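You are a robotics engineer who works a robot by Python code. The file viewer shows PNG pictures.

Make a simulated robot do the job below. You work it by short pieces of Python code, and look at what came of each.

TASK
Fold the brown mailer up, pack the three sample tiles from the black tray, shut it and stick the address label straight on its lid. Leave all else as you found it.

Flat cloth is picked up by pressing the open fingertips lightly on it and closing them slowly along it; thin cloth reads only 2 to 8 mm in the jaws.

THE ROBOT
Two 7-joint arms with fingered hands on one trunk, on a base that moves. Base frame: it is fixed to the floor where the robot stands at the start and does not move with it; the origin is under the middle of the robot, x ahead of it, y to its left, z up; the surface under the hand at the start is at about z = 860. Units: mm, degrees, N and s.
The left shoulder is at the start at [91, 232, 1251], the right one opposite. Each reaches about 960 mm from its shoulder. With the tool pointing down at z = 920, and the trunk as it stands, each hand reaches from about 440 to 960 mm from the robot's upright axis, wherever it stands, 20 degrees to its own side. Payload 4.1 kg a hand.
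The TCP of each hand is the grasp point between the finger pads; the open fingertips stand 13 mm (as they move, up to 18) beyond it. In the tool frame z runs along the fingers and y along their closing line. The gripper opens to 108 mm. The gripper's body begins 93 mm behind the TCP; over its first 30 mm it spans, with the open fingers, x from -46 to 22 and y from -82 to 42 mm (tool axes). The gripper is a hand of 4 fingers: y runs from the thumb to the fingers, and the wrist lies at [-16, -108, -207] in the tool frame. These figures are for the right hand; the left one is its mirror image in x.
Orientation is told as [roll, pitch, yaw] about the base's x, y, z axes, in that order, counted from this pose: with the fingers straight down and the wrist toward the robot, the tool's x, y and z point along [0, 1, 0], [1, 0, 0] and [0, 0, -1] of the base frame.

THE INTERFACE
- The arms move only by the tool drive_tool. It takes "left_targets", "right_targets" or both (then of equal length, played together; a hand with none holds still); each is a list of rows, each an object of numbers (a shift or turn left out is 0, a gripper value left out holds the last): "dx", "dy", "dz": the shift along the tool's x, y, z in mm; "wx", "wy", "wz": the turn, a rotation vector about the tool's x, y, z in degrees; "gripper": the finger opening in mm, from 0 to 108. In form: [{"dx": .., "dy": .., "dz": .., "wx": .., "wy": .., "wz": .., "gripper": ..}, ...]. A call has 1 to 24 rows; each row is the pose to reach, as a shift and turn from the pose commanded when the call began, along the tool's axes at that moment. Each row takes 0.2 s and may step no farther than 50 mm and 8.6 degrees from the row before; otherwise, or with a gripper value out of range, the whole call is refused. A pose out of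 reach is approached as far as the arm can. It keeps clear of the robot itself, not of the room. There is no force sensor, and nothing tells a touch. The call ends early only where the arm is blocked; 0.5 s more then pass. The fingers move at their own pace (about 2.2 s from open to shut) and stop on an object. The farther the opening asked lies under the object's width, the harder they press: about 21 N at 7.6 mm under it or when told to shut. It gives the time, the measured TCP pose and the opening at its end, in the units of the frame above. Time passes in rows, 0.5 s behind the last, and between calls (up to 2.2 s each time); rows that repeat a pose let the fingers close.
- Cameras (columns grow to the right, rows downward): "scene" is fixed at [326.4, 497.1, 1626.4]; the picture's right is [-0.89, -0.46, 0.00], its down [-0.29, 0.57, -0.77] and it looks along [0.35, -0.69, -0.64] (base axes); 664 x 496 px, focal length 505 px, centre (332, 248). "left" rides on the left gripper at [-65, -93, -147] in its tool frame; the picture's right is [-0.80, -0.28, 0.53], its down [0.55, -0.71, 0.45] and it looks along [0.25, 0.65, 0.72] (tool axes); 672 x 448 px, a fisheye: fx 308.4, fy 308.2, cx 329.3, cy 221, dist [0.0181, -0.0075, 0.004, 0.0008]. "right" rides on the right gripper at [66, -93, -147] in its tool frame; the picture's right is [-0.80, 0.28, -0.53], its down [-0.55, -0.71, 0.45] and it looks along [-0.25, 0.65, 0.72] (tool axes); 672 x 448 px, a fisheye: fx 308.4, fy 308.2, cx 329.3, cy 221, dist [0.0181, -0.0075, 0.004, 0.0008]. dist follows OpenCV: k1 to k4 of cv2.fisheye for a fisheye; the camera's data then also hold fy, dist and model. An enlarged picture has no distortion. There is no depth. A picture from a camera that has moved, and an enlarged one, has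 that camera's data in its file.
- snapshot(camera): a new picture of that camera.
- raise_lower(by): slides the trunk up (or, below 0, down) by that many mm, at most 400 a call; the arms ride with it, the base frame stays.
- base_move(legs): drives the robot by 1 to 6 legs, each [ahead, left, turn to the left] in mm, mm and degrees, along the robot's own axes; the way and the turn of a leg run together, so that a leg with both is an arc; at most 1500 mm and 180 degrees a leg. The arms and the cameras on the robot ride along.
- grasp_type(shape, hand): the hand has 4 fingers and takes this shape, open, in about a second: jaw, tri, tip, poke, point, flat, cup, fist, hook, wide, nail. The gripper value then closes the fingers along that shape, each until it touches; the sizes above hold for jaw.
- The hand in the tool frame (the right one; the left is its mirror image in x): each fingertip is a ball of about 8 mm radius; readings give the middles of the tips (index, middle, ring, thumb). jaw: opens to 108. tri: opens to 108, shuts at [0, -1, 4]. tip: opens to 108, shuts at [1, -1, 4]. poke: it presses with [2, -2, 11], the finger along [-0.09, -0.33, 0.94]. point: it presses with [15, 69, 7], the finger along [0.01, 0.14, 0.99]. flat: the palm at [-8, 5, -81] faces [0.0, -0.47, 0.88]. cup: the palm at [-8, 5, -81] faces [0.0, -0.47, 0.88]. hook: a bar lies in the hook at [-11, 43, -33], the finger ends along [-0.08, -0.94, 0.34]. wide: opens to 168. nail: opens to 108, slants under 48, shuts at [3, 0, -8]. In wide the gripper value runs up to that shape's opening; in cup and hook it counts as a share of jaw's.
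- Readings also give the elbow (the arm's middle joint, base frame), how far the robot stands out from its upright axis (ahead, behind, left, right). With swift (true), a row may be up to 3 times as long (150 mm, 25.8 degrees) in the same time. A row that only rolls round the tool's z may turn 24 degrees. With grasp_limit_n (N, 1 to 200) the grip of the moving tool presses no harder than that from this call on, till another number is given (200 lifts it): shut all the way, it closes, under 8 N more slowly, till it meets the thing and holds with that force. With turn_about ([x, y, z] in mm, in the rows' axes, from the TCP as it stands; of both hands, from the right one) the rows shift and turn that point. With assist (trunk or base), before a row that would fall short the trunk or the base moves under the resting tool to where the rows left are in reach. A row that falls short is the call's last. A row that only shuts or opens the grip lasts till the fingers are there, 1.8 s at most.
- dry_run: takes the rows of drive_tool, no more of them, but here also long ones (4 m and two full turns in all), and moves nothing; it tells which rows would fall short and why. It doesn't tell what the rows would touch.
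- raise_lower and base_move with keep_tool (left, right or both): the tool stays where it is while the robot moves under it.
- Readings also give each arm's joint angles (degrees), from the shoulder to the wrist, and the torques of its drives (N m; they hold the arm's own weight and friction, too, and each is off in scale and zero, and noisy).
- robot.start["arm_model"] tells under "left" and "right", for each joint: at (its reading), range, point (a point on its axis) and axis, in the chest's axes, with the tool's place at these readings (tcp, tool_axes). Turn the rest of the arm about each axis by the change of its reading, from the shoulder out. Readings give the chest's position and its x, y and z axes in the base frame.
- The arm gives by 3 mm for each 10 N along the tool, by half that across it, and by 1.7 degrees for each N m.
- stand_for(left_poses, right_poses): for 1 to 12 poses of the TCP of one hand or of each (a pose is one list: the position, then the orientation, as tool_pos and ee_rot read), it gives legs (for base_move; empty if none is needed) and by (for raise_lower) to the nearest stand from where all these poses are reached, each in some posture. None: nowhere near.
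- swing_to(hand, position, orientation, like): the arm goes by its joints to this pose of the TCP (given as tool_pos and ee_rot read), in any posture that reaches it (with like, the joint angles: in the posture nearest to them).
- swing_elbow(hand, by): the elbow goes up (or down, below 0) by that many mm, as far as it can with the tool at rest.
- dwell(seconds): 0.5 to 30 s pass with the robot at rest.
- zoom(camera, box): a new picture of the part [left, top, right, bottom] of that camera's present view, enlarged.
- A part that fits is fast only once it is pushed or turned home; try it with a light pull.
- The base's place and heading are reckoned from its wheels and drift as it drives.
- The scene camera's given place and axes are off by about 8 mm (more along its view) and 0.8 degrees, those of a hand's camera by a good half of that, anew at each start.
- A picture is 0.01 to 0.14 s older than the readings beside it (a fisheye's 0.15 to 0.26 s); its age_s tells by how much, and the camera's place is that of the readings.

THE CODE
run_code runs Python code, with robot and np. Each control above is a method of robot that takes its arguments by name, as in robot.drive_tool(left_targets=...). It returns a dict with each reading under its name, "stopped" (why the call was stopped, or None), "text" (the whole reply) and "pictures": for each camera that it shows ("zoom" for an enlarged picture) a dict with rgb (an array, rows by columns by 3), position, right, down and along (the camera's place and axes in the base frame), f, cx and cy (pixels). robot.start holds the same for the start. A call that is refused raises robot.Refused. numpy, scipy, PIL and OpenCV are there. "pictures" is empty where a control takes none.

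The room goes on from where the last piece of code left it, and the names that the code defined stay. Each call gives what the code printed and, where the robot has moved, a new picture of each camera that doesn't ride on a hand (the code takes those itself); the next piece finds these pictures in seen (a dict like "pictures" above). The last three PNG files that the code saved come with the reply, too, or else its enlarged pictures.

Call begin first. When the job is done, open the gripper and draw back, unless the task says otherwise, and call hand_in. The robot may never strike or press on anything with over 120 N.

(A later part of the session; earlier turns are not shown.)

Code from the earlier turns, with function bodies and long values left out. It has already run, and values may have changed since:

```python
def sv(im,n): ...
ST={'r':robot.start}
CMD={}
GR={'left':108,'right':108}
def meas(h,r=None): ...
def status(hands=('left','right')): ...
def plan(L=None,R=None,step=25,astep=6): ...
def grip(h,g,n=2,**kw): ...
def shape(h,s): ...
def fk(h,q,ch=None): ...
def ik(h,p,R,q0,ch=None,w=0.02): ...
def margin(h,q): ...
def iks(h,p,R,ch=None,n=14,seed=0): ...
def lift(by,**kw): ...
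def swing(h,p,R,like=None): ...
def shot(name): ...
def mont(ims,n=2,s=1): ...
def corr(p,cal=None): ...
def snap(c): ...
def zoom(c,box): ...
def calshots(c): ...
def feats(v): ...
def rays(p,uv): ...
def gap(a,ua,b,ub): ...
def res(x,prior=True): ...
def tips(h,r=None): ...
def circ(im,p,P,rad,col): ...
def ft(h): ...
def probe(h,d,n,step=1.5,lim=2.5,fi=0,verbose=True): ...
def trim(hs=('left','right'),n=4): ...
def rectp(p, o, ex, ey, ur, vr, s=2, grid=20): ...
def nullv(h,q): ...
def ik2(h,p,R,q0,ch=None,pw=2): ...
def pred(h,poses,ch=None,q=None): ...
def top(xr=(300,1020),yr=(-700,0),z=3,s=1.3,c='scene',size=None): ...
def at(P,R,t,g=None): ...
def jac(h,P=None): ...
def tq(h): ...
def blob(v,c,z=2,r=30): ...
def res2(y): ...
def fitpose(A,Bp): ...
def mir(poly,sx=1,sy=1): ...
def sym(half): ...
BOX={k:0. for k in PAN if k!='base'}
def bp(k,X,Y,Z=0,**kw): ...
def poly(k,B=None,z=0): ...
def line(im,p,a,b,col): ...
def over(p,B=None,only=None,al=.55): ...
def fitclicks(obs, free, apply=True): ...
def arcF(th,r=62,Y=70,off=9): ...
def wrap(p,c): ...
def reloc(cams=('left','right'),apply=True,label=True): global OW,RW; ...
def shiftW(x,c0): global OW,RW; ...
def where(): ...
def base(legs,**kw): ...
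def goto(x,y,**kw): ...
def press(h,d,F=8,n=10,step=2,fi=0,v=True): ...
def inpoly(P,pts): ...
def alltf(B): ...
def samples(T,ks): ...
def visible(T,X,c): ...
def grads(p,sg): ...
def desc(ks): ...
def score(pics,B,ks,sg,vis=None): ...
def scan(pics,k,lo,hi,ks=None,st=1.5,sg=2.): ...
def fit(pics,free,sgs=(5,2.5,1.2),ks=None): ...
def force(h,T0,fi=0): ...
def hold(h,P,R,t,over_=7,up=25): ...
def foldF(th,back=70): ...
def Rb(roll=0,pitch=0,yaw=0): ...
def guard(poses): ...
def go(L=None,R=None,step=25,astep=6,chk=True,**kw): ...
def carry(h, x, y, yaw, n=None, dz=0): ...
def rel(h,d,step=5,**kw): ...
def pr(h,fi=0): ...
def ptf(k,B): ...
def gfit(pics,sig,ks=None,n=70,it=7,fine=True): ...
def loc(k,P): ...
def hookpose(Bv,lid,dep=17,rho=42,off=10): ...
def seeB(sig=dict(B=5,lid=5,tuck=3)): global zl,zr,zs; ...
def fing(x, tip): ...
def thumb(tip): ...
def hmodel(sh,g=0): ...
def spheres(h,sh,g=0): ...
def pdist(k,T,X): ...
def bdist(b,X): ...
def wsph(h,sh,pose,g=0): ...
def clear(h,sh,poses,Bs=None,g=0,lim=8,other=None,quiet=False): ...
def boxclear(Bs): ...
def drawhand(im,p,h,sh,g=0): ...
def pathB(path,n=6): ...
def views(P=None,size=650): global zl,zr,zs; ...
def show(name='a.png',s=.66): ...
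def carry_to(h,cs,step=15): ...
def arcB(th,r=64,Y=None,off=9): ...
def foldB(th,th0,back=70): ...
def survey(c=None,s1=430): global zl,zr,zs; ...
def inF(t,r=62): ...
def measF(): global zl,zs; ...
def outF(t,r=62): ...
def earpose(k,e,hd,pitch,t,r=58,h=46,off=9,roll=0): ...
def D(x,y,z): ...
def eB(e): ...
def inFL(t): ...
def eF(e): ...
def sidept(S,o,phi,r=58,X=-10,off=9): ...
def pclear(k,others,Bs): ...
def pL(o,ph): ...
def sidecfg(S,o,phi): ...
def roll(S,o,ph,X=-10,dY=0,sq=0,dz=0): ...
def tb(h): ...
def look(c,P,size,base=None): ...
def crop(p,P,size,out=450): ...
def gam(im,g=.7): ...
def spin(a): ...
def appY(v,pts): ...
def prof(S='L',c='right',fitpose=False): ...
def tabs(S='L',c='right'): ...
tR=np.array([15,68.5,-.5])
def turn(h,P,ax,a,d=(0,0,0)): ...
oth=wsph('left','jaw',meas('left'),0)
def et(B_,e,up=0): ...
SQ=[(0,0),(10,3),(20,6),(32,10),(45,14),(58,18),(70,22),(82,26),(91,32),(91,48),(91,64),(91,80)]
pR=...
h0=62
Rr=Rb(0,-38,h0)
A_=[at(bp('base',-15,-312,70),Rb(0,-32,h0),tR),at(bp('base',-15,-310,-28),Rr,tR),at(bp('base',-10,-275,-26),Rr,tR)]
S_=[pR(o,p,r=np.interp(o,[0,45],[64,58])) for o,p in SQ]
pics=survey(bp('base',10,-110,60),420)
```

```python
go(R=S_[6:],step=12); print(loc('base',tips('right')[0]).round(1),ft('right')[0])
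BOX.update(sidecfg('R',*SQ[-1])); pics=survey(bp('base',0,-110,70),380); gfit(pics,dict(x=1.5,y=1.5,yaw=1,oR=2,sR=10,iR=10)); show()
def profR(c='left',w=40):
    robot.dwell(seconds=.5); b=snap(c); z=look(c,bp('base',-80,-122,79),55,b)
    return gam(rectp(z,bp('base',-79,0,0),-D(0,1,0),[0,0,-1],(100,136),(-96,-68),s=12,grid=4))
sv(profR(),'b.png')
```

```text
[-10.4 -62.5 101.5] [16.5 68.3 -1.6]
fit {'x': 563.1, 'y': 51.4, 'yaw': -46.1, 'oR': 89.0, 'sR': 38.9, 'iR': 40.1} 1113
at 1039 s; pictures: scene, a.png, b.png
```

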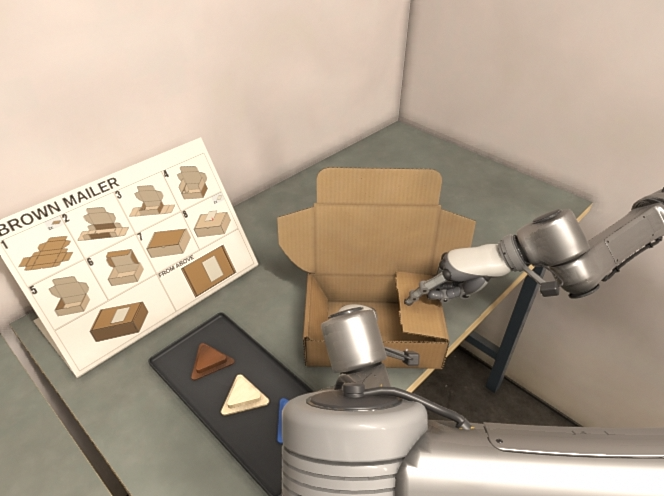

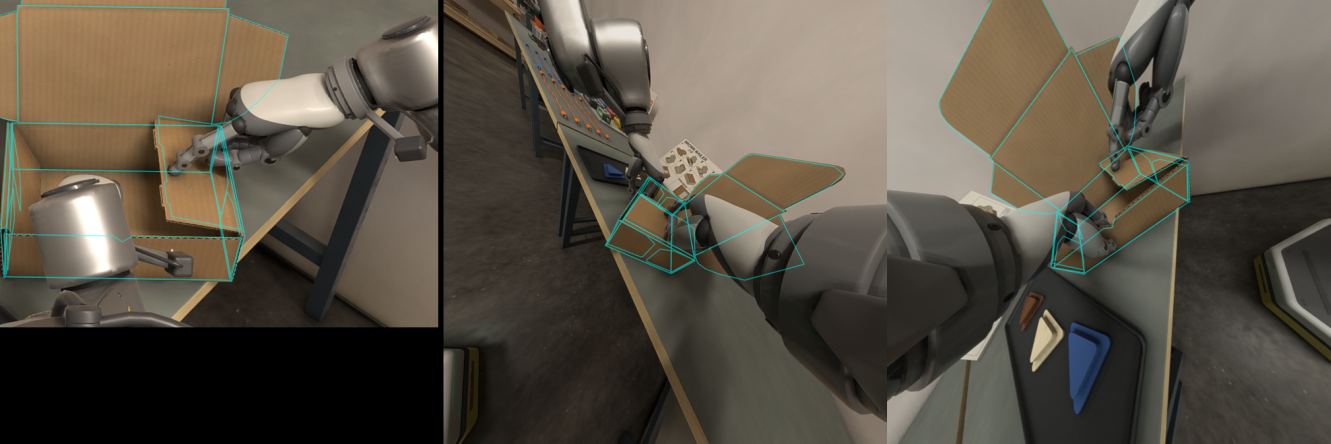

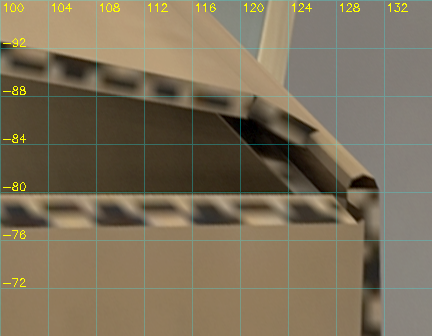

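```python
go(R=[S_[10],S_[9],S_[8],(S_[7][0]+D(0,-15,15),S_[7][1])],step=20)
go(R=[CMD['right'][0]+D(0,-25,35)])
BOX.update(oR=70,sR=38,iR=3)
pics=survey(bp('base',0,-110,70),380); gfit(pics,dict(oR=6,sR=10,iR=5)); show()
print(clear('right','jaw',[CMD['right']],g=108,lim=25)); status(['right'])
def roll2(o,ph,r,X=-10,sq=0,dY=0,dz=0,s=None,hd=90):
    sg=-1; pit=np.interp(ph,[60,90,135,165,180],[-35,-26,-10,-1,0])
    s=np.interp(ph,[0,40,80,100,180],[0,35,60,76,76]) if s is None else s
    Pf=bp('iR',X,-(211.5+r),-8.7,oR=o,sR=s,iR=ph-s); Yf=-loc('base',Pf)[1]
    dist=77.5 if (ph<=90 or o<90) else min(77.5,(134.5-Yf)/np.cos(np.radians(pit)))
    R=Rb(0,pit,hd); g=dist-15.5
    p,_,_=at(Pf+D(0,dY*sg,dz),R,(0,dist/2,4)); return (p,R,max(0,g-sq))
SQ2=[(70,40),(80,44),(90,50),(90,65),(90,80),(90,95),(90,110),(90,125),(90,140),(90,155),(90,168),(90,180)]
S2=[roll2(o,p,52) for o,p in SQ2]
for (o,p),s_ in zip(SQ2,S2):
    print(o,p,round(s_[2]),end=' '); clear('right','jaw',[s_],[dict(oR=o,sR=min(76,p*.8),iR=p-min(76,p*.8))],lim=6,other=oth)
pred('right',S2[::2])
```

```text
fit {'oR': 61.7, 'sR': -26.0, 'iR': 73.9} 302
r jaw clear
{}
R [ 402.4 -106.3  154.8] [ -0.1 -32.1  39.2] w 103.5 point err [ 1.3 -1.5 -1.6] [-0.3  0.2  0.1] elb [ 107. -545.  243.] q [23, 51, -61, 130, -14, -40, 63]
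70 40 62 r jaw iR/i3 0@0; iR/m3 0@0; iR/r3 4@0
80 44 62 r jaw iR/i3 0@0; iR/m3 0@0; iR/r3 4@0
90 50 62 r jaw iR/i3 -0@0; iR/m3 -0@0; iR/r3 4@0
90 65 62 r jaw iR/i3 -0@0; iR/m3 -0@0; iR/r3 4@0
90 80 62 r jaw iR/i3 -0@0; iR/m3 -0@0; oR/t3 3@0; iR/r3 3@0
90 95 58 r jaw oR/t3 -2@0; iR/i3 -1@0; iR/m3 -1@0; eFR/t3 2@0; iR/r3 3@0
90 110 54 r jaw oR/t3 -2@0; iR/i3 -1@0; iR/m3 -1@0; eFR/t3 2@0; iR/r3 2@0
90 125 48 r jaw oR/t3 -2@0; iR/m3 -2@0; iR/i3 -2@0; iR/r3 1@0; eFR/t3 1@0
90 140 39 r jaw oR/t3 -2@0; iR/i3 -2@0; iR/m3 -2@0; iR/r3 0@0; eFR/t3 1@0; oR/t2 5@0
90 155 29 r jaw oR/t3 -2@0; iR/i3 -2@0; iR/m3 -2@0; iR/r3 -1@0; eFR/t3 1@0; oR/t2 4@0
90 168 18 r jaw oR/t3 -2@0; iR/i3 -2@0; iR/m3 -2@0; iR/r3 -1@0; eFR/t3 1@0; oR/t2 4@0
90 180 7 r jaw oR/t3 -2@0; iR/i3 -2@0; iR/m3 -2@0; iR/r3 -2@0; eFR/i3 0@0; eFR/t3 1@0; eFR/m3 2@0; iR/t3 3@0; eBR/r3 3@0; oR/i3 4@0; oR/m3 4@0; oR/r3 4@0; iR/i2 5@0; iR/r2 5@0; iR/m2 5@0; oR/t2 5@0; eBR/m3 5@0
r [429. -63. 114.] [  0. -35.  44.] e 0.0 q [19, 40, -56, 118, -9, -29, 50] m 26 elb [  98. -493.  188.] wr [ 291. -219.  222.]
r [468. -26. 106.] [  0. -35.  44.] e 0.0 q [24, 34, -57, 110, -6, -29, 48] m 34 elb [ 132. -452.  178.] wr [ 330. -181.  214.]
r [479. -16.  86.] [  0. -29.  44.] e 0.0 q [29, 33, -60, 108, 0, -34, 46] m 36 elb [ 159. -440.  188.] wr [ 350. -162.  214.]
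r [482. -13.  65.] [  0. -19.  44.] e 0.0 q [35, 32, -64, 106, 11, -43, 43] m 38 elb [ 194. -431.  210.] wr [ 371. -142.  226.]
r [478. -16.  48.] [ 0. -8. 44.] e 0.0 q [41, 32, -67, 105, 22, -51, 41] m 39 elb [ 224. -420.  231.] wr [ 390. -123.  236.]
r [471. -23.  37.] [ 0. -1. 44.] e 0.0 q [44, 32, -69, 104, 29, -57, 40] m 40 elb [ 242. -412.  246.] wr [ 402. -112.  242.]
at 1042 s; pictures: scene, a.png
```

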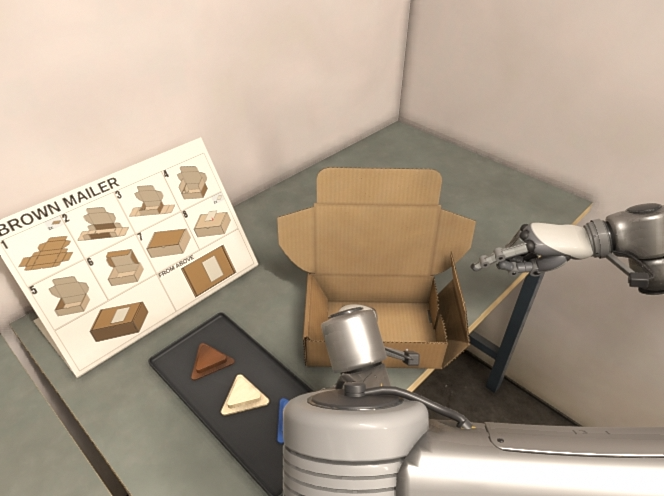

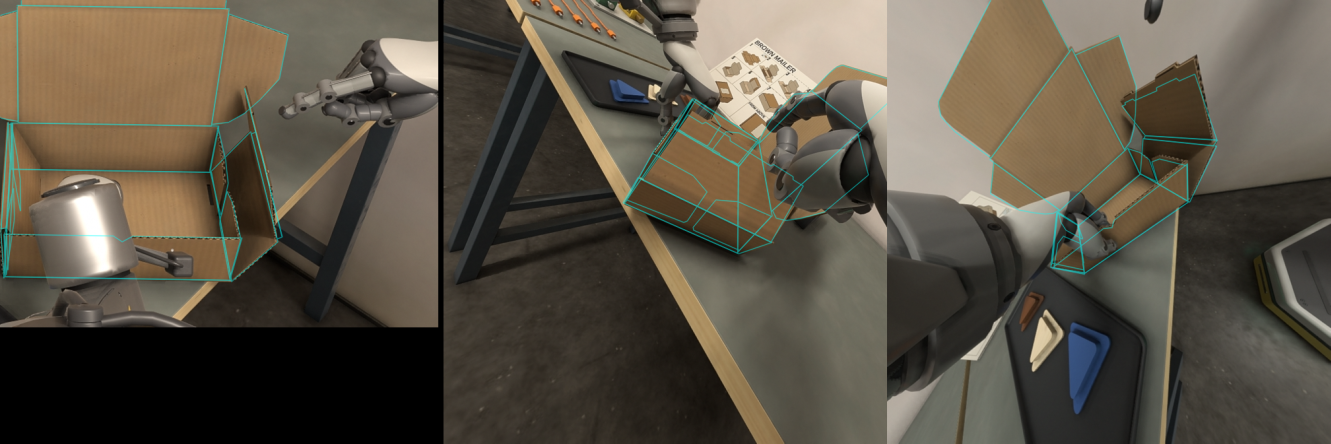

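```python
BOX.update(oR=62,sR=38,iR=4)
shape('right','jaw'); grip('right',62,n=2)
A_=[roll2(52,40,52),roll2(62,41,52)]
clear('right','jaw',plan(R=A_[:1])['right'],g=62,lim=10,other=oth)
go(R=A_,step=15)
go(R=S2[:7],step=8); tb('right'); ims=[profR()]
go(R=S2[7:9],step=6); tb('right'); ims+=[profR()]
sv(mont(ims,2),'b.png')
BOX.update(oR=90,sR=76,iR=64); pics=survey(bp('base',0,-110,50),300); show()
```

```text
r jaw clear
r tips in box [[-18.4, -69.5, 71.5], [0.0, -68.6, 71.2], [17.2, -73.8, 74.0], [-6.8, -135.5, 49.3]] w 54.0 e [-1.  -1.3 -0.6]
r tips in box [[-16.0, -78.5, 48.1], [1.4, -78.6, 48.6], [18.9, -81.7, 52.0], [-6.2, -135.0, 41.9]] w 43.5 e [ 0.7 -1.4  1.9]
at 1054 s; pictures: scene, b.png, a.png
```

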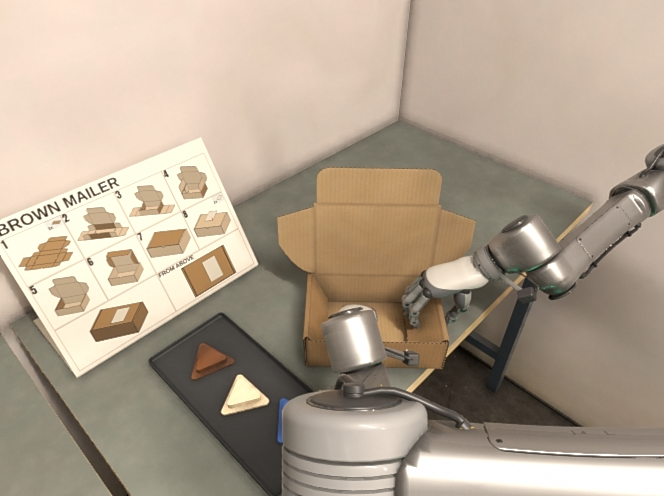

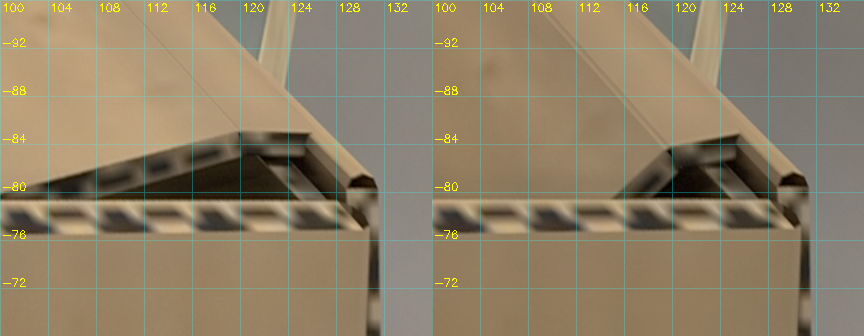

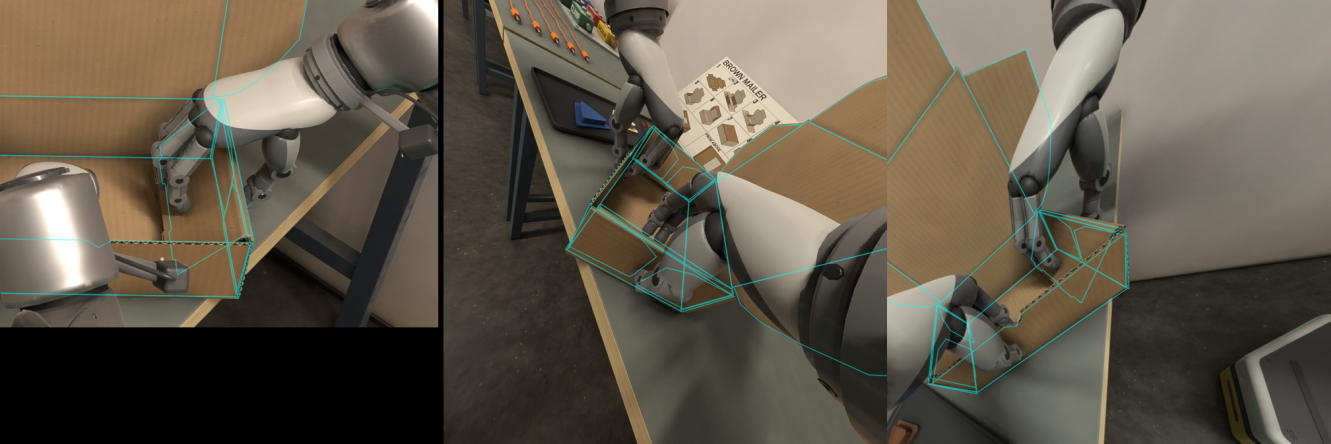

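```python
ims=[]; T0=tq('right')
for ph,sq in [(152,1),(162,2),(170,3),(177,4)]:
    go(R=[roll2(90,ph,50,s=90,sq=sq)],step=4); grip('right',GR['right'],n=2); print(ph,round(GR['right'],1),end=' '); tb('right'); ims+=[profR()]
z=look('left',bp('base',43,-115,5),90); z2=look('scene',bp('base',0,-110,30),200)
sv(mont(ims,2),'b.png'); sv(mont([gam(z['rgb']),gam(z2['rgb'])],2),'a.png')
```

```text
152 29.1 r tips in box [[-17.9, -90.4, 40.4], [0.7, -89.6, 41.1], [17.3, -91.6, 44.1], [-8.7, -134.4, 37.4]] w 32.9 e [-0.4 -1.2  0.4]
162 20.5 r tips in box [[-16.4, -97.6, 36.8], [2.4, -96.9, 37.3], [18.5, -97.9, 40.4], [-8.4, -132.2, 37.5]] w 23.3 e [ 0.8 -1.1  1.7]
170 13.1 r tips in box [[-16.3, -98.4, 36.1], [2.7, -98.0, 36.0], [17.7, -99.3, 39.6], [-8.6, -132.9, 37.9]] w 20.8 e [2.7 0.9 3.9]
177 6.1 r tips in box [[-18.3, -98.2, 34.2], [0.0, -99.2, 35.4], [16.9, -99.1, 40.2], [-8.7, -133.4, 36.2]] w 22.0 e [4.  2.2 4.4]
at 1063 s; pictures: scene, b.png, a.png
```

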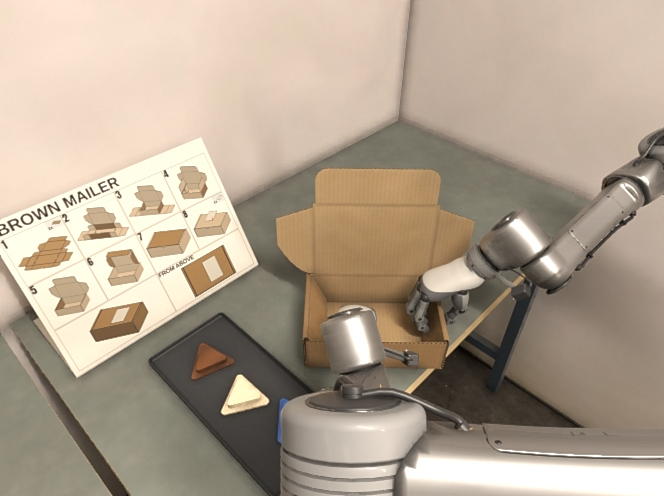

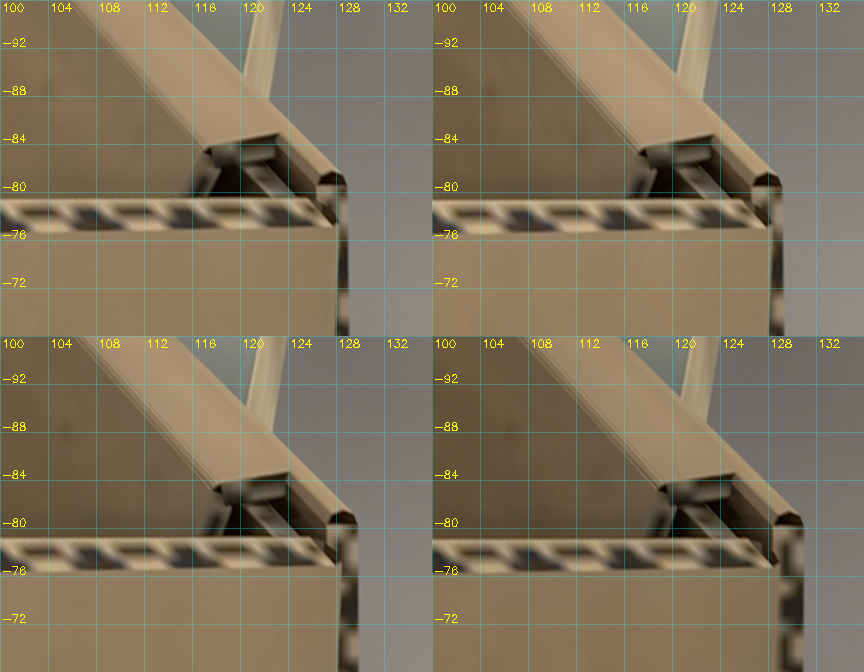

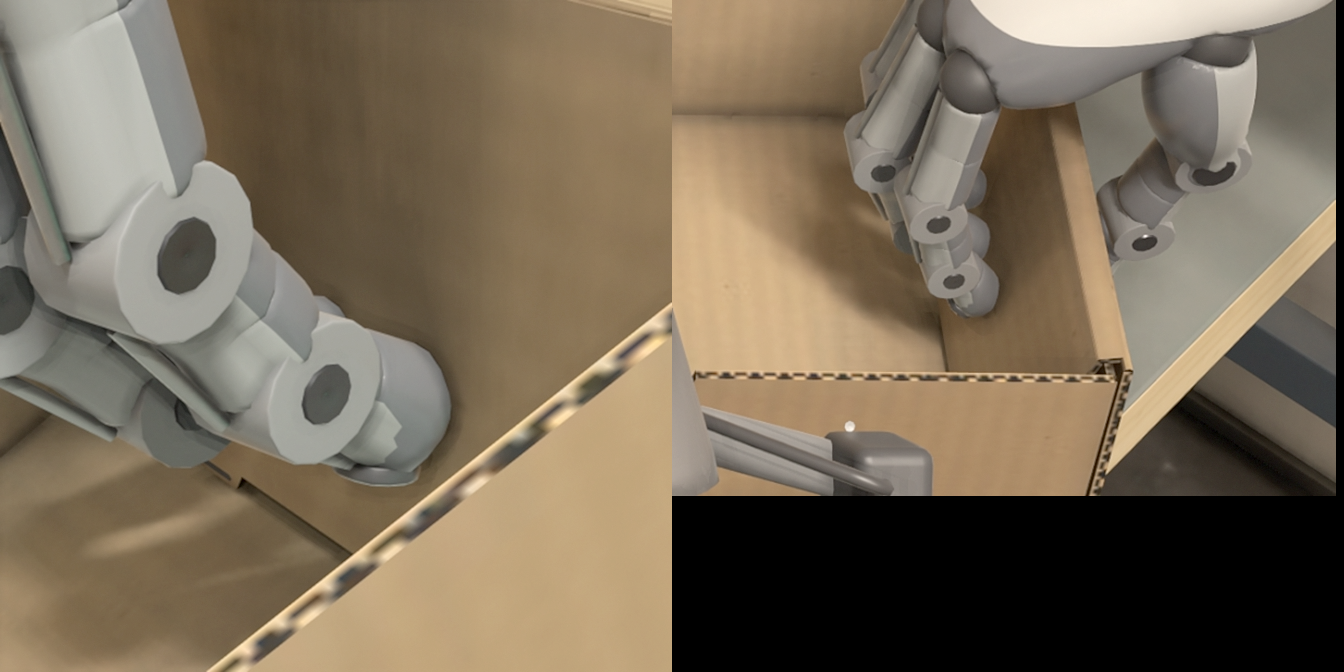

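```python
go(R=[roll2(90,p,50,s=90) for p in (160,145,130,115)],step=8); grip('right',100,n=2)
go(R=[CMD['right'][0]+[0,0,45]],step=15); tb('right'); tb('left')
sv(profR(),'b.png')
BOX.update(oR=87,sR=80,iR=45); pics=survey(bp('base',0,-100,50),320)
def fitside(pics,s,o_sig=2,ph_sig=6):
    ph=BOX['sR']+BOX['iR']; BOX.update(sR=s,iR=ph-s); gfit(pics,dict(oR=o_sig,iR=ph_sig))
gfit(pics,dict(x=1.5,y=1.5,yaw=1,F=1.5,B=1.5)); fitside(pics,80); show()
```

```text
r tips in box [[-19.5, -48.2, 118.5], [0.9, -49.1, 118.4], [16.7, -49.5, 121.5], [-3.4, -158.4, 85.9]] w 98.6 e [-0.9 -0.5 -0.7]
l tips in box [[-77.8, 16.1, 31.6], [-77.0, 35.9, 32.7], [-78.1, 54.1, 35.6], [-91.2, 26.0, 32.7]] w 0.8 e [1.5 1.6 6. ]
fit {'x': 562.3, 'y': 50.5, 'yaw': -45.2, 'F': 86.1, 'B': 88.7} 733
fit {'oR': 85.5, 'iR': 35.3} 204
at 1069 s; pictures: scene, b.png, a.png
```

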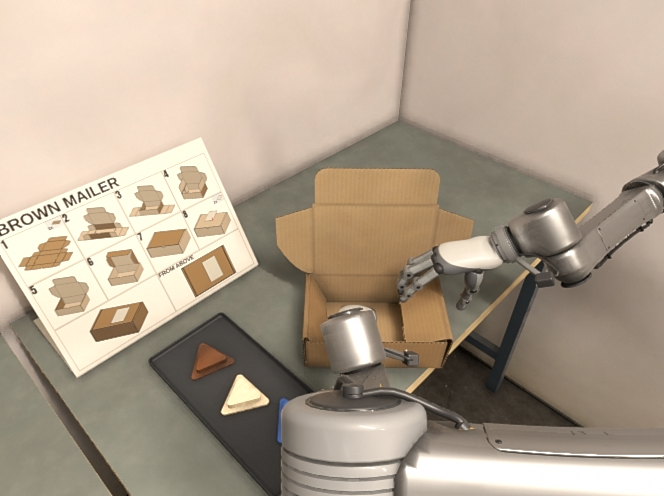

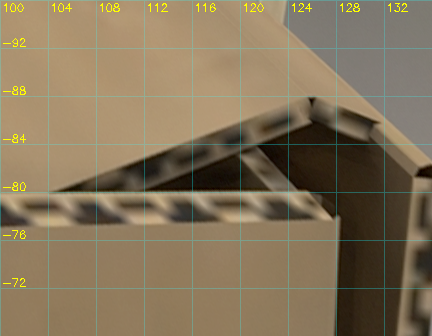

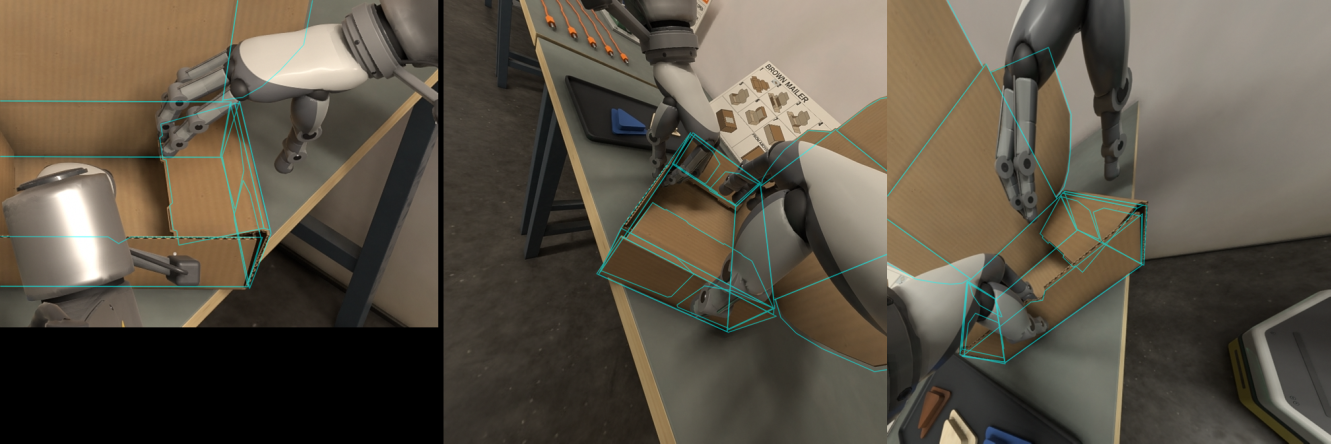

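```python
BOX.update(oR=85.5,sR=72.5,iR=41.5)
def cfg2(o,ph): 
    d=(114-ph); return dict(oR=o,sR=72.5-d*.52,iR=41.5-d*.48)
def unroll(o,ph,pit,hd=90,X=-2,gap=0):
    c=cfg2(o,ph); E=bp('iR',X,-287.5,0,**c); ab=o+ph
    P1=E+D(0,8.5+gap,0)+[0,0,-np.interp(ab,[140,200],[13,7])]; P2=bp('iR',X,-(211.5+62),9,**c)
    w=np.interp(ab,[70,110],[1,0]); return at(P1*(1-w)+P2*w,Rb(0,pit,hd),(0,61.5,4),108)
SU=[(85.5,114,10,90),(78,112,10,90),(69,104,10,90),(58,88,10,90),(46,72,8,88),(32,64,4,82),(16,62,0,74),(0,60,-5,66),(0,48,-8,62),(0,36,-10,62),(0,22,-10,62)]
U_=[unroll(*s) for s in SU]
A_=[(unroll(85.5,114,10,gap=8)[0]+[0,0,60],U_[0][1],108),unroll(85.5,114,10,gap=8)]
oth=wsph('left','jaw',meas('left'),0)
clear('right','jaw',plan(R=A_)['right'],g=108,lim=10,other=oth)
for s,u in zip(SU,U_): print(s,end=' '); clear('right','jaw',[u],[cfg2(*s[:2])],lim=8,other=oth)
pred('right',A_+U_[::2])
```

```text
r jaw iR/r3 4@7; iR/i3 7@7; iR/m3 7@7
(85.5, 114, 10, 90) r jaw iR/r3 -3@0; iR/i3 -1@0; iR/m3 -1@0; iR/r2 7@0; iR/m2 7@0; iR/i2 7@0
(78, 112, 10, 90) r jaw iR/r3 -3@0; iR/i3 -1@0; iR/m3 -1@0; iR/r2 5@0; iR/m2 6@0; iR/i2 6@0
(69, 104, 10, 90) r jaw iR/r3 -3@0; iR/m3 -1@0; iR/i3 -1@0; iR/r2 3@0; iR/m2 5@0; iR/i2 5@0
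(58, 88, 10, 90) r jaw iR/r3 -2@0; iR/m3 -1@0; iR/i3 -1@0; iR/r2 0@0; iR/m2 3@0; iR/i2 3@0
(46, 72, 8, 88) r jaw iR/r3 -3@0; iR/m3 -1@0; iR/r2 -1@0; iR/i3 -0@0; iR/m2 2@0; iR/i2 2@0
(32, 64, 4, 82) r jaw iR/r3 -6@0; iR/r2 -4@0; iR/m3 -3@0; iR/i3 -1@0; iR/m2 -0@0; iR/i2 1@0
(16, 62, 0, 74) r jaw iR/r3 -9@0; iR/m3 -5@0; iR/r2 -3@0; iR/i3 0@0; iR/m2 1@0; iR/i2 5@0
(0, 60, -5, 66) r jaw iR/r3 -9@0; iR/m3 -5@0; iR/i3 2@0; iR/r2 2@0; iR/m2 5@0
(0, 48, -8, 62) r jaw iR/r3 -9@0; iR/m3 -4@0; iR/i3 2@0; iR/r2 6@0; iR/m2 8@0
(0, 36, -10, 62) r jaw iR/r3 -6@0; iR/m3 -4@0; iR/i3 2@0
(0, 22, -10, 62) r jaw iR/m3 -2@0; iR/r3 -2@0; iR/i3 1@0
r [491. -18. 125.] [-0. 10. 45.] e 0.0 q [61, 33, -70, 104, 52, -68, 39] m 40 elb [ 308. -390.  342.] wr [452. -79. 347.]
r [491. -18.  65.] [-0. 10. 45.] e 0.0 q [56, 30, -70, 99, 46, -65, 36] m 45 elb [ 291. -380.  299.] wr [452. -79. 287.]
r [485. -23.  65.] [-0. 10. 45.] e 0.0 q [55, 31, -70, 101, 46, -65, 37] m 43 elb [ 288. -388.  299.] wr [447. -85. 287.]
r [471. -37.  94.] [-0. 10. 45.] e 0.0 q [57, 35, -70, 107, 47, -67, 39] m 37 elb [ 290. -409.  319.] wr [433. -98. 316.]
r [420. -85. 131.] [-0.  8. 43.] e 0.0 q [54, 45, -69, 124, 44, -70, 47] m 20 elb [ 263. -474.  336.] wr [ 373. -150.  351.]
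r [ 358. -126.   94.] [ 0.  0. 29.] e 0.0 q [32, 46, -65, 134, 17, -77, 58] m 10 elb [ 162. -509.  246.] wr [ 271. -192.  301.]
r [ 328. -139.   52.] [ 0. -8. 17.] e 0.0 q [10, 36, -58, 132, -9, -77, 55] m 12 elb [  40. -476.  156.] wr [ 203. -193.  242.]
r [ 314. -153.   28.] [ -0. -10.  17.] e 0.0 q [4, 37, -57, 130, -14, -69, 54] m 14 elb [  -3. -483.  153.] wr [ 182. -209.  213.]
at 1069 s; pictures: none, as the robot has not moved
```

```python
FT108=np.array([[9,61,4],[-10,62,4],[-28,62,0.]])
def unroll(o,ph,pit,hd=90,X=4,gap=0):
    c=cfg2(o,ph); E=bp('iR',X,-287.5,0,**c); ab=o+ph; R=Rb(0,pit,hd)
    P1=E+D(0,10+gap,0)+[0,0,-np.interp(ab,[140,200],[13,7])]; P2=bp('iR',X,-(211.5+62),9,**c)
    n=bp('iR',0,0,1,**c)-bp('iR',0,0,0,**c); P2=P2-n*((FT108-[0,61.5,4])@R.T@n).min()
    w=np.interp(ab,[70,110],[1,0]); return at(P1*(1-w)+P2*w,R,(0,61.5,4),108)
SU=[(85.5,114,10,90),(78,112,10,90),(69,104,10,90),(58,88,10,90),(46,72,8,88),(32,64,2,86),(16,62,-4,82),(0,60,-10,78),(0,48,-14,76),(0,36,-16,74),(0,28,-16,74),(0,20,-16,74)]
U_=[unroll(*s,X=-4) for s in SU]
A_=[(unroll(85.5,114,10,X=-4,gap=8)[0]+[0,0,60],U_[0][1],108),unroll(85.5,114,10,X=-4,gap=8)]
pred('right',U_[5:])
grip('right',108,n=1); rel('left',[0,0,-2],step=2)
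go(R=A_,step=15); tb('right')
go(R=U_[:5],step=8); tb('right')
BOX.update(cfg2(*SU[4][:2])); pics=survey(bp('base',0,-130,60),380); fitside(pics,BOX['sR'],6,10); show()
```

```text
r [ 387. -112.  117.] [ 0.  2. 41.] e 0.0 q [44, 49, -67, 131, 32, -68, 49] m 13 elb [ 211. -512.  303.] wr [ 322. -190.  328.]
r [ 363. -130.   91.] [ 0. -4. 37.] e 0.0 q [31, 50, -65, 134, 17, -65, 51] m 10 elb [ 149. -530.  258.] wr [ 274. -216.  289.]
r [ 345. -142.   58.] [ -0. -10.  33.] e 0.0 q [17, 48, -62, 132, 2, -60, 51] m 12 elb [  78. -532.  214.] wr [ 234. -233.  243.]
r [ 335. -149.   47.] [  0. -14.  31.] e 0.0 q [10, 47, -59, 131, -6, -55, 51] m 13 elb [  36. -530.  198.] wr [ 210. -242.  222.]
r [ 326. -155.   36.] [ -0. -16.  29.] e 0.0 q [5, 45, -57, 129, -12, -52, 52] m 15 elb [   5. -526.  186.] wr [ 193. -247.  205.]
r [ 322. -160.   28.] [ -0. -16.  29.] e 0.0 q [4, 45, -57, 129, -13, -50, 52] m 15 elb [  -4. -527.  186.] wr [ 188. -251.  198.]
r [ 318. -163.   20.] [ -0. -16.  29.] e 0.0 q [3, 45, -57, 128, -14, -49, 52] m 16 elb [ -12. -528.  185.] wr [ 185. -255.  190.]
r tips in box [[-15.1, -37.8, 47.3], [3.9, -37.1, 47.4], [20.8, -35.9, 51.2], [1.1, -157.5, 70.6]] w 104.2 e [-1.7  1.5 -2. ]
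r tips in box [[-12.4, -134.0, 114.7], [6.5, -134.7, 115.4], [23.4, -134.3, 119.2], [-1.0, -255.5, 135.0]] w 104.7 e [ 0.4  0.3 -1.7]
fit {'oR': 62.5, 'iR': 61.5} 226
at 1078 s; pictures: scene, a.png
```

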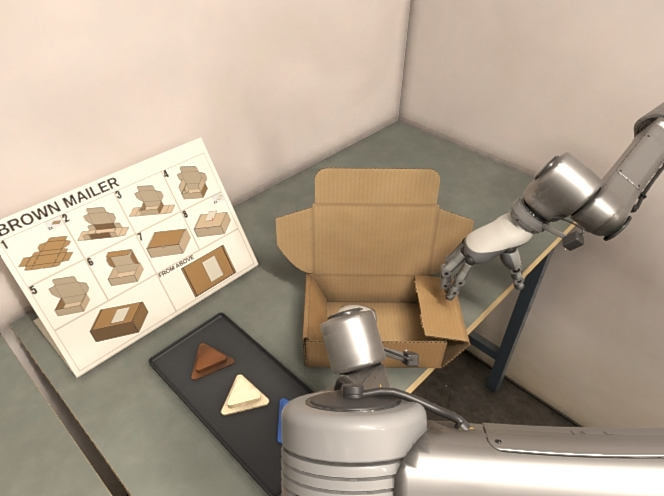

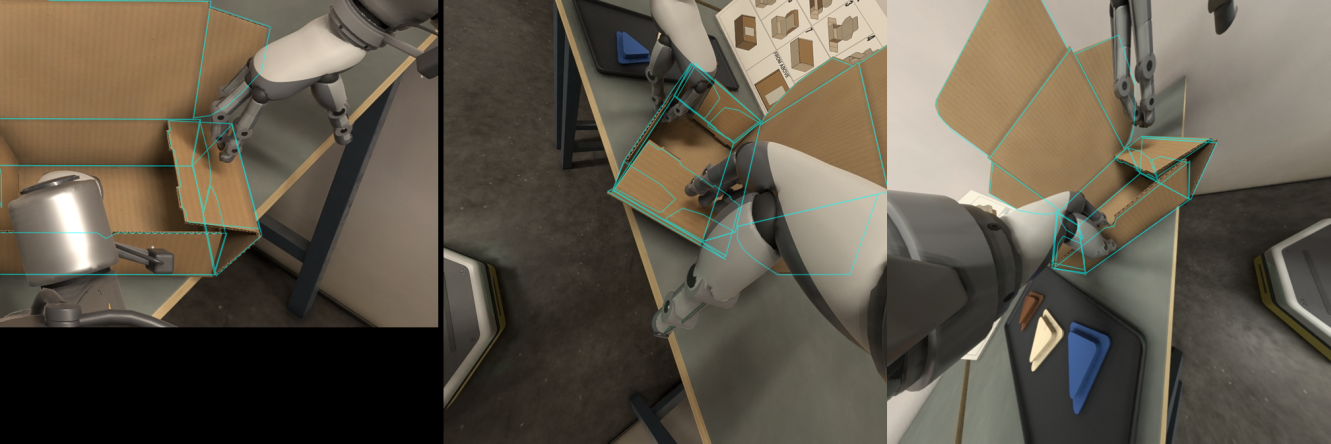

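```python
BOX.update(oR=62.5,sR=72,iR=40); gfit(pics,dict(oR=2,iR=4)); print(loc('base',bp('iR',0,-287.5,0)).round(1))
def fp(Y,z,pit,hd=90,X=-9): return at(bp('base',X,Y,z-1),Rb(0,pit,hd),(0,61.5,4),108)
A_=[fp(-66,120,8),fp(-66,58,8)]
U2=[fp(-85,62,8),fp(-103,76,8),fp(-116,82,8),fp(-150,82,6),fp(-185,79,2,88),fp(-212,72,-4,84)]
clear('right','jaw',plan(R=A_)['right'],g=108,lim=10,other=oth)
clear('right','jaw',U2,[dict(oR=0,sR=0,iR=0)]*6,g=108,lim=10,other=oth)
go(R=A_,step=15); go(R=U2,step=8); tb('right')
BOX.update(cfg2(10,66)); pics=survey(bp('base',0,-150,50),380); fitside(pics,BOX['sR'],8,12); show()
```

```text
fit {'oR': 62.2, 'iR': 39.5} 224
[ -0.  -83.7  83.1]
r jaw iR/r2 7@5; iR/m2 8@5; iR/i2 8@5; iR/i3 8@4; iR/m3 8@4; iR/r3 8@4
r jaw eFR/i3 3@2; eBR/r3 9@2
r tips in box [[-17.9, -216.8, 70.2], [0.7, -213.9, 71.6], [17.6, -215.4, 75.5], [-14.7, -335.4, 65.5]] w 102.8 e [-1.  -0.7  0.6]
fit {'oR': 9.2, 'iR': 12.2} 301
at 1086 s; pictures: scene, a.png
```

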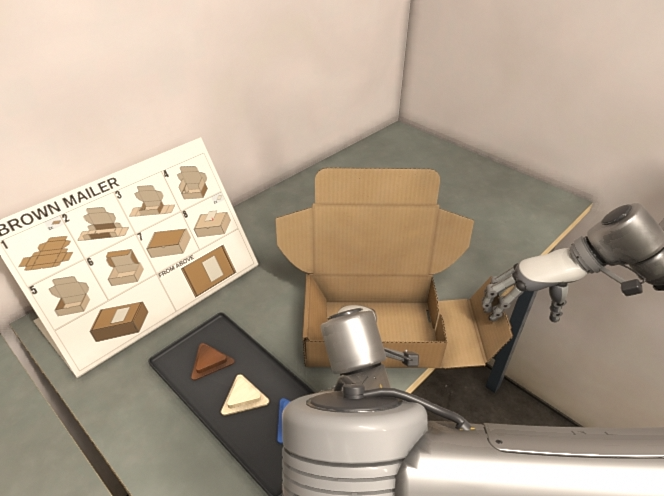

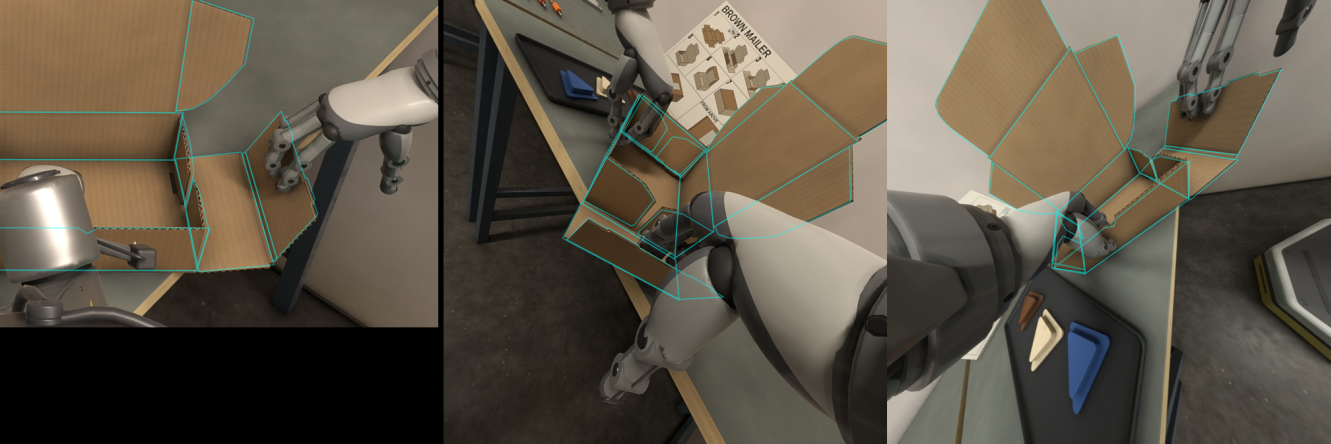

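```python
def profF(c='left'):
    robot.dwell(seconds=.5); b=snap(c); z=look(c,bp('base',-79,-212,5),60,b)
    return gam(rectp(z,bp('base',-79,0,0),-D(0,1,0),[0,0,-1],(196,232),(-20,8),s=12,grid=4))
ims=[]
go(R=U_[7:9],step=8); ims.append(profF()); tb('right')
go(R=U_[9:10],step=8); ims.append(profF()); tb('right')
go(R=U_[10:11],step=8); ims.append(profF()); tb('right')
sv(mont(ims,3),'b.png')
BOX.update(cfg2(0,28)); pics=survey(bp('base',0,-170,30),380); fitside(pics,BOX['sR'],2,6); show()
```

```text
r tips in box [[-13.0, -245.2, 53.0], [6.3, -243.9, 55.5], [22.6, -248.5, 59.3], [-25.5, -358.9, 27.3]] w 103.2 e [ 1.2  0.8 -2.5]
r tips in box [[-14.8, -259.8, 41.7], [5.0, -258.1, 45.9], [21.1, -263.3, 49.8], [-30.2, -371.2, 14.0]] w 103.0 e [-1.3 -0.3 -2.5]
r tips in box [[-14.5, -266.1, 35.1], [4.6, -263.7, 39.9], [20.7, -268.9, 43.9], [-30.5, -376.8, 8.0]] w 103.4 e [-0.9  0.6 -1. ]
fit {'oR': -0.0, 'iR': -4.6} 179
at 1091 s; pictures: scene, b.png, a.png
```

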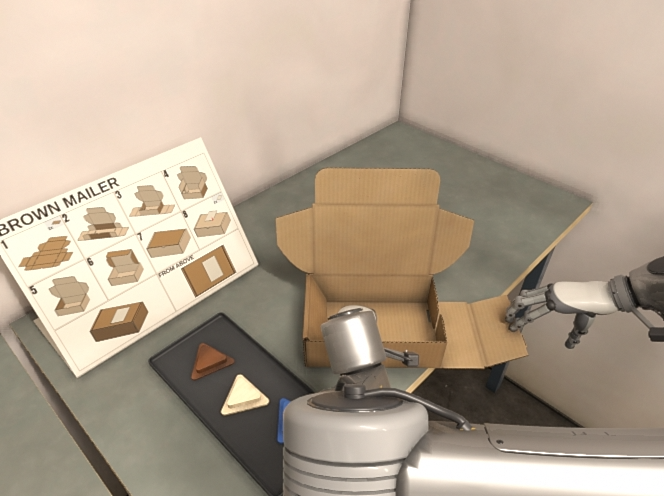

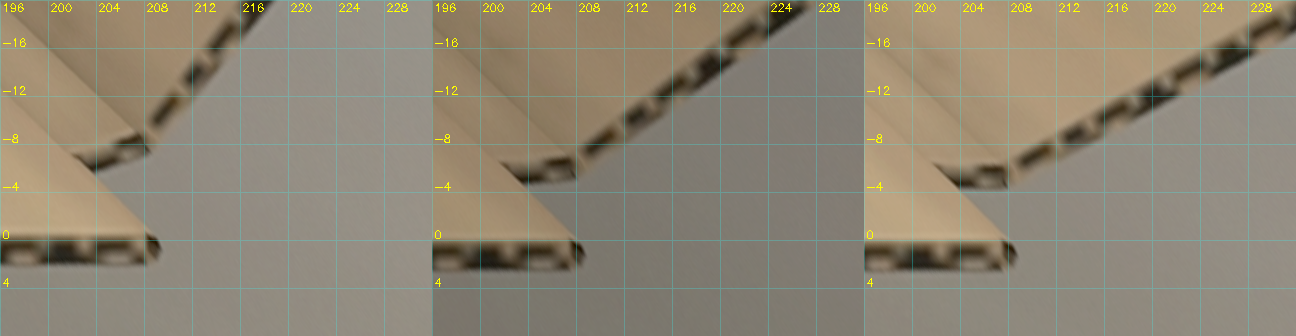

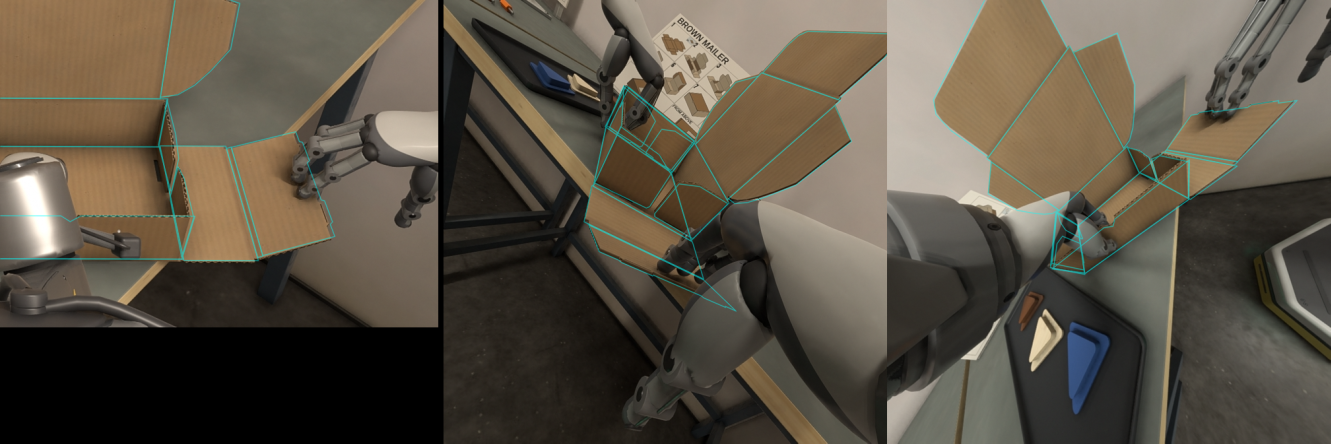

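```python
go(R=[U_[9],U_[8],U_[7],fp(-205,85,-4,84),fp(-180,100,-4,84),fp(-175,150,-8,84)],step=15)
BOX.update(oR=24,sR=20,iR=42); pics=survey(bp('base',0,-150,50),380); fitside(pics,20,6,8); gfit(pics,dict(x=1.5,y=1.5,yaw=1,F=1.5,B=1.5,eFR=2,eBR=2)); show(); status()
```

```text
fit {'oR': 5.2, 'iR': 24.6} 259
fit {'x': 564.3, 'y': 52.8, 'yaw': -45.4, 'F': 87.5, 'B': 88.3, 'eFR': 90.6, 'eBR': 88.3} 1089
L [524.1 127.4  33.6] [  0.8  -4.6 -50.3] w 0.4 jaw err [ 1.  -0.1  5.5] [ 0.2 -0.4 -0.3] elb [266. 439. 432.] q [70, 55, -110, 96, 15, -8, 70]
R [ 383.4 -104.1  144.1] [-0.4 -7.8 38.8] w 104.5 jaw err [-0.6  0.9 -1.3] [-0.4 -0.1 -0.1] elb [ 223. -534.  351.] q [51, 56, -80, 136, 16, -60, 67]
at 1095 s; pictures: scene, a.png
```

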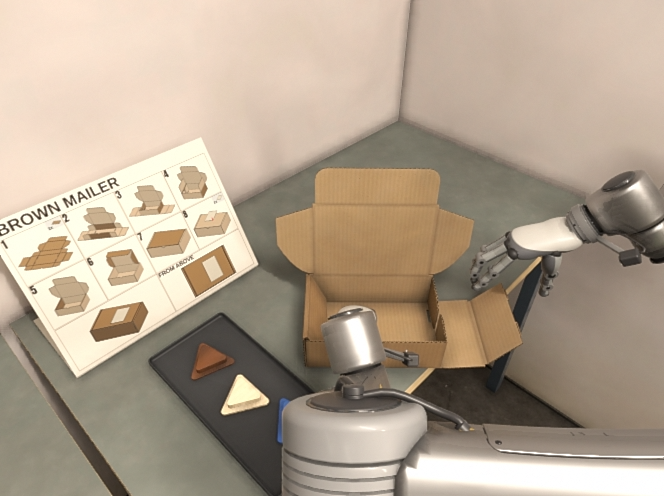

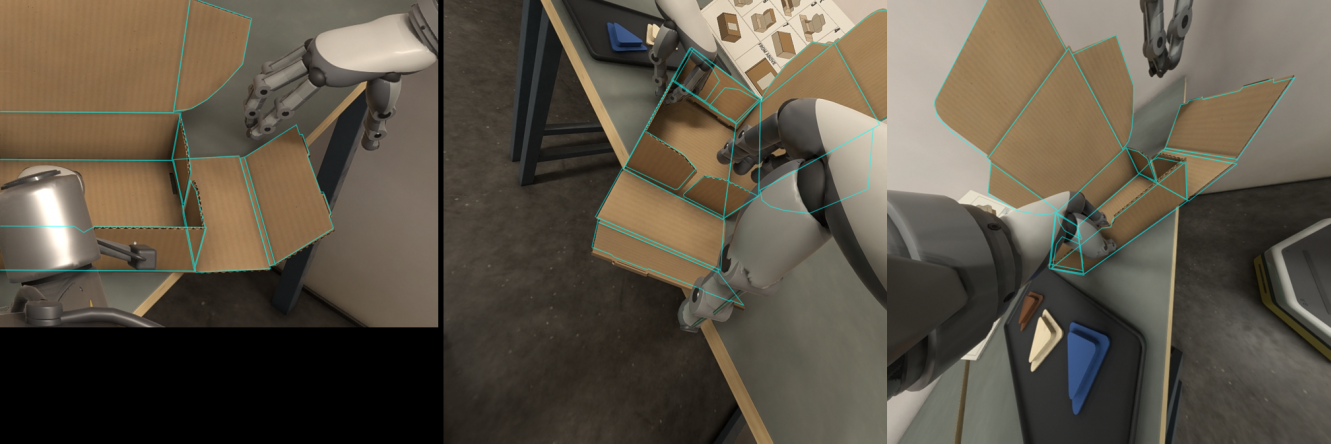

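```python
def roll3(o,ph,r,s,pit=None,hd=90,off=8.7,X=-8,sq=0):
    pit=np.interp(ph,[60,90,135,165,180],[-35,-26,-10,-1,0]) if pit is None else pit
    Pf=bp('iR',X,-(211.5+r),-off,oR=o,sR=s,iR=ph-s); Yf=-loc('base',Pf)[1]
    dist=77.5 if (ph<=90 or o<90) else min(77.5,(134.5-Yf)/np.cos(np.radians(pit)))
    R=Rb(0,pit,hd); p,_,_=at(Pf,R,(0,dist/2,4)); return (p,R,max(0,dist-15.5-sq))
Q3=[(5,45,60,15,-50,76,30),(5,45,60,15,-50,76,10),(15,54,60,20,-47,78,9),(30,62,60,24,-43,82,9),(45,68,59,27,-40,86,9),(60,72,58,29,-36,90,9),(75,75,57,30,-33,90,9),(90,78,56,32,-30,90,9),(90,90,55,36,None,90,8.7),(90,100,54,42,None,90,8.7)]
S3=[roll3(*q) for q in Q3]
A_=[(bp('base',-15,-300,150),Rb(0,-25,74),62),(S3[0][0]+D(0,-12,25),S3[0][1],62)]
clear('right','jaw',plan(R=A_+S3[:1])['right'],g=80,lim=10,other=oth)
for q,u in zip(Q3,S3): print(q[:2],end=' '); clear('right','jaw',[u],[dict(oR=q[0],sR=q[3],iR=q[1]-q[3])],lim=6,other=oth)
pred('right',A_+S3[::3])
```

```text
r jaw clear
(5, 45) r jaw clear
(5, 45) r jaw iR/i2 -2@0; iR/i3 -1@0; iR/m2 3@0; iR/m3 3@0
(15, 54) r jaw iR/i3 -0@0; iR/i2 3@0; iR/m3 3@0
(30, 62) r jaw iR/i3 -0@0; iR/m3 3@0
(45, 68) r jaw iR/i3 0@0; iR/m3 1@0
(60, 72) r jaw iR/i3 0@0; iR/m3 0@0; iR/r3 4@0
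(75, 75) r jaw iR/i3 -0@0; iR/m3 -0@0; iR/r3 4@0
(90, 78) r jaw iR/i3 -1@0; iR/m3 -1@0; oR/t3 1@0; iR/r3 3@0; eFR/t3 5@0; sR/t3 6@0
(90, 90) r jaw iR/m3 -1@0; iR/i3 -1@0; oR/t3 1@0; iR/r3 3@0; eFR/t3 5@0
(90, 100) r jaw oR/t3 -2@0; iR/i3 -1@0; iR/m3 -1@0; eFR/t3 2@0; iR/r3 2@0; eBR/t3 6@0
r [ 340. -147.  151.] [  0. -25.  29.] e 0.0 q [11, 49, -55, 142, -12, -59, 55] m 2 elb [  38. -541.  207.] wr [ 185. -250.  293.]
r [ 332. -155.   34.] [  0. -50.  31.] e 0.0 q [7, 52, -64, 106, -96, -37, 135] m 37 elb [  11. -558.  218.] wr [ 144. -285.   85.]
r [ 341. -147.    9.] [  0. -50.  31.] e 0.0 q [10, 50, -67, 100, -98, -40, 138] m 34 elb [  27. -546.  209.] wr [ 152. -277.   60.]
r [ 387. -104.   82.] [  0. -43.  37.] e 0.0 q [-2, 32, -43, 116, -27, -17, 49] m 28 elb [ -38. -461.  135.] wr [ 220. -248.  160.]
r [463. -36. 102.] [  0. -33.  45.] e 0.0 q [25, 36, -58, 112, -4, -30, 47] m 32 elb [ 135. -465.  188.] wr [ 329. -191.  217.]
r [486. -13.  74.] [  0. -22.  45.] e 0.0 q [34, 33, -62, 107, 9, -39, 43] m 37 elb [ 187. -436.  207.] wr [ 369. -151.  224.]
at 1095 s; pictures: none, as the robot has not moved
```

```python
A_=[(bp('base',-12,-295,110),Rb(0,-34,76),62),(S3[0][0]+D(0,-12,25),S3[0][1],62)]
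w=clear('right','jaw',plan(R=A_+S3[:1])['right'],g=80,lim=10,other=oth); assert not w
rel('left',[0,0,-1.5],step=2)
go(R=A_+S3[:1],step=18); status(['right'])
go(R=S3[1:],step=9); tb('right'); ims=[profR()]
go(R=[roll3(90,110,53,50),roll3(90,120,52,56)],step=6); tb('right'); ims+=[profR()]
sv(mont(ims,2),'b.png')
```

```text
r jaw clear
R [ 340.1 -146.     8.8] [ -0.3 -50.   30.7] w 61.4 jaw err [-0.5  0.9 -0.7] [-0.2 -0.1 -0.1] elb [  -7. -537.  190.] q [3, 47, -57, 101, -105, -32, 140]
r tips in box [[-18.2, -65.9, 82.3], [0.9, -66.8, 82.6], [17.8, -67.0, 86.1], [-5.9, -136.3, 55.8]] w 59.6 e [ 0.   1.9 -0.4]
r tips in box [[-17.4, -70.5, 66.0], [1.1, -69.6, 67.0], [18.1, -70.2, 70.6], [-6.9, -130.6, 52.1]] w 49.2 e [1.  1.8 2.1]
at 1109 s; pictures: scene, b.png
```

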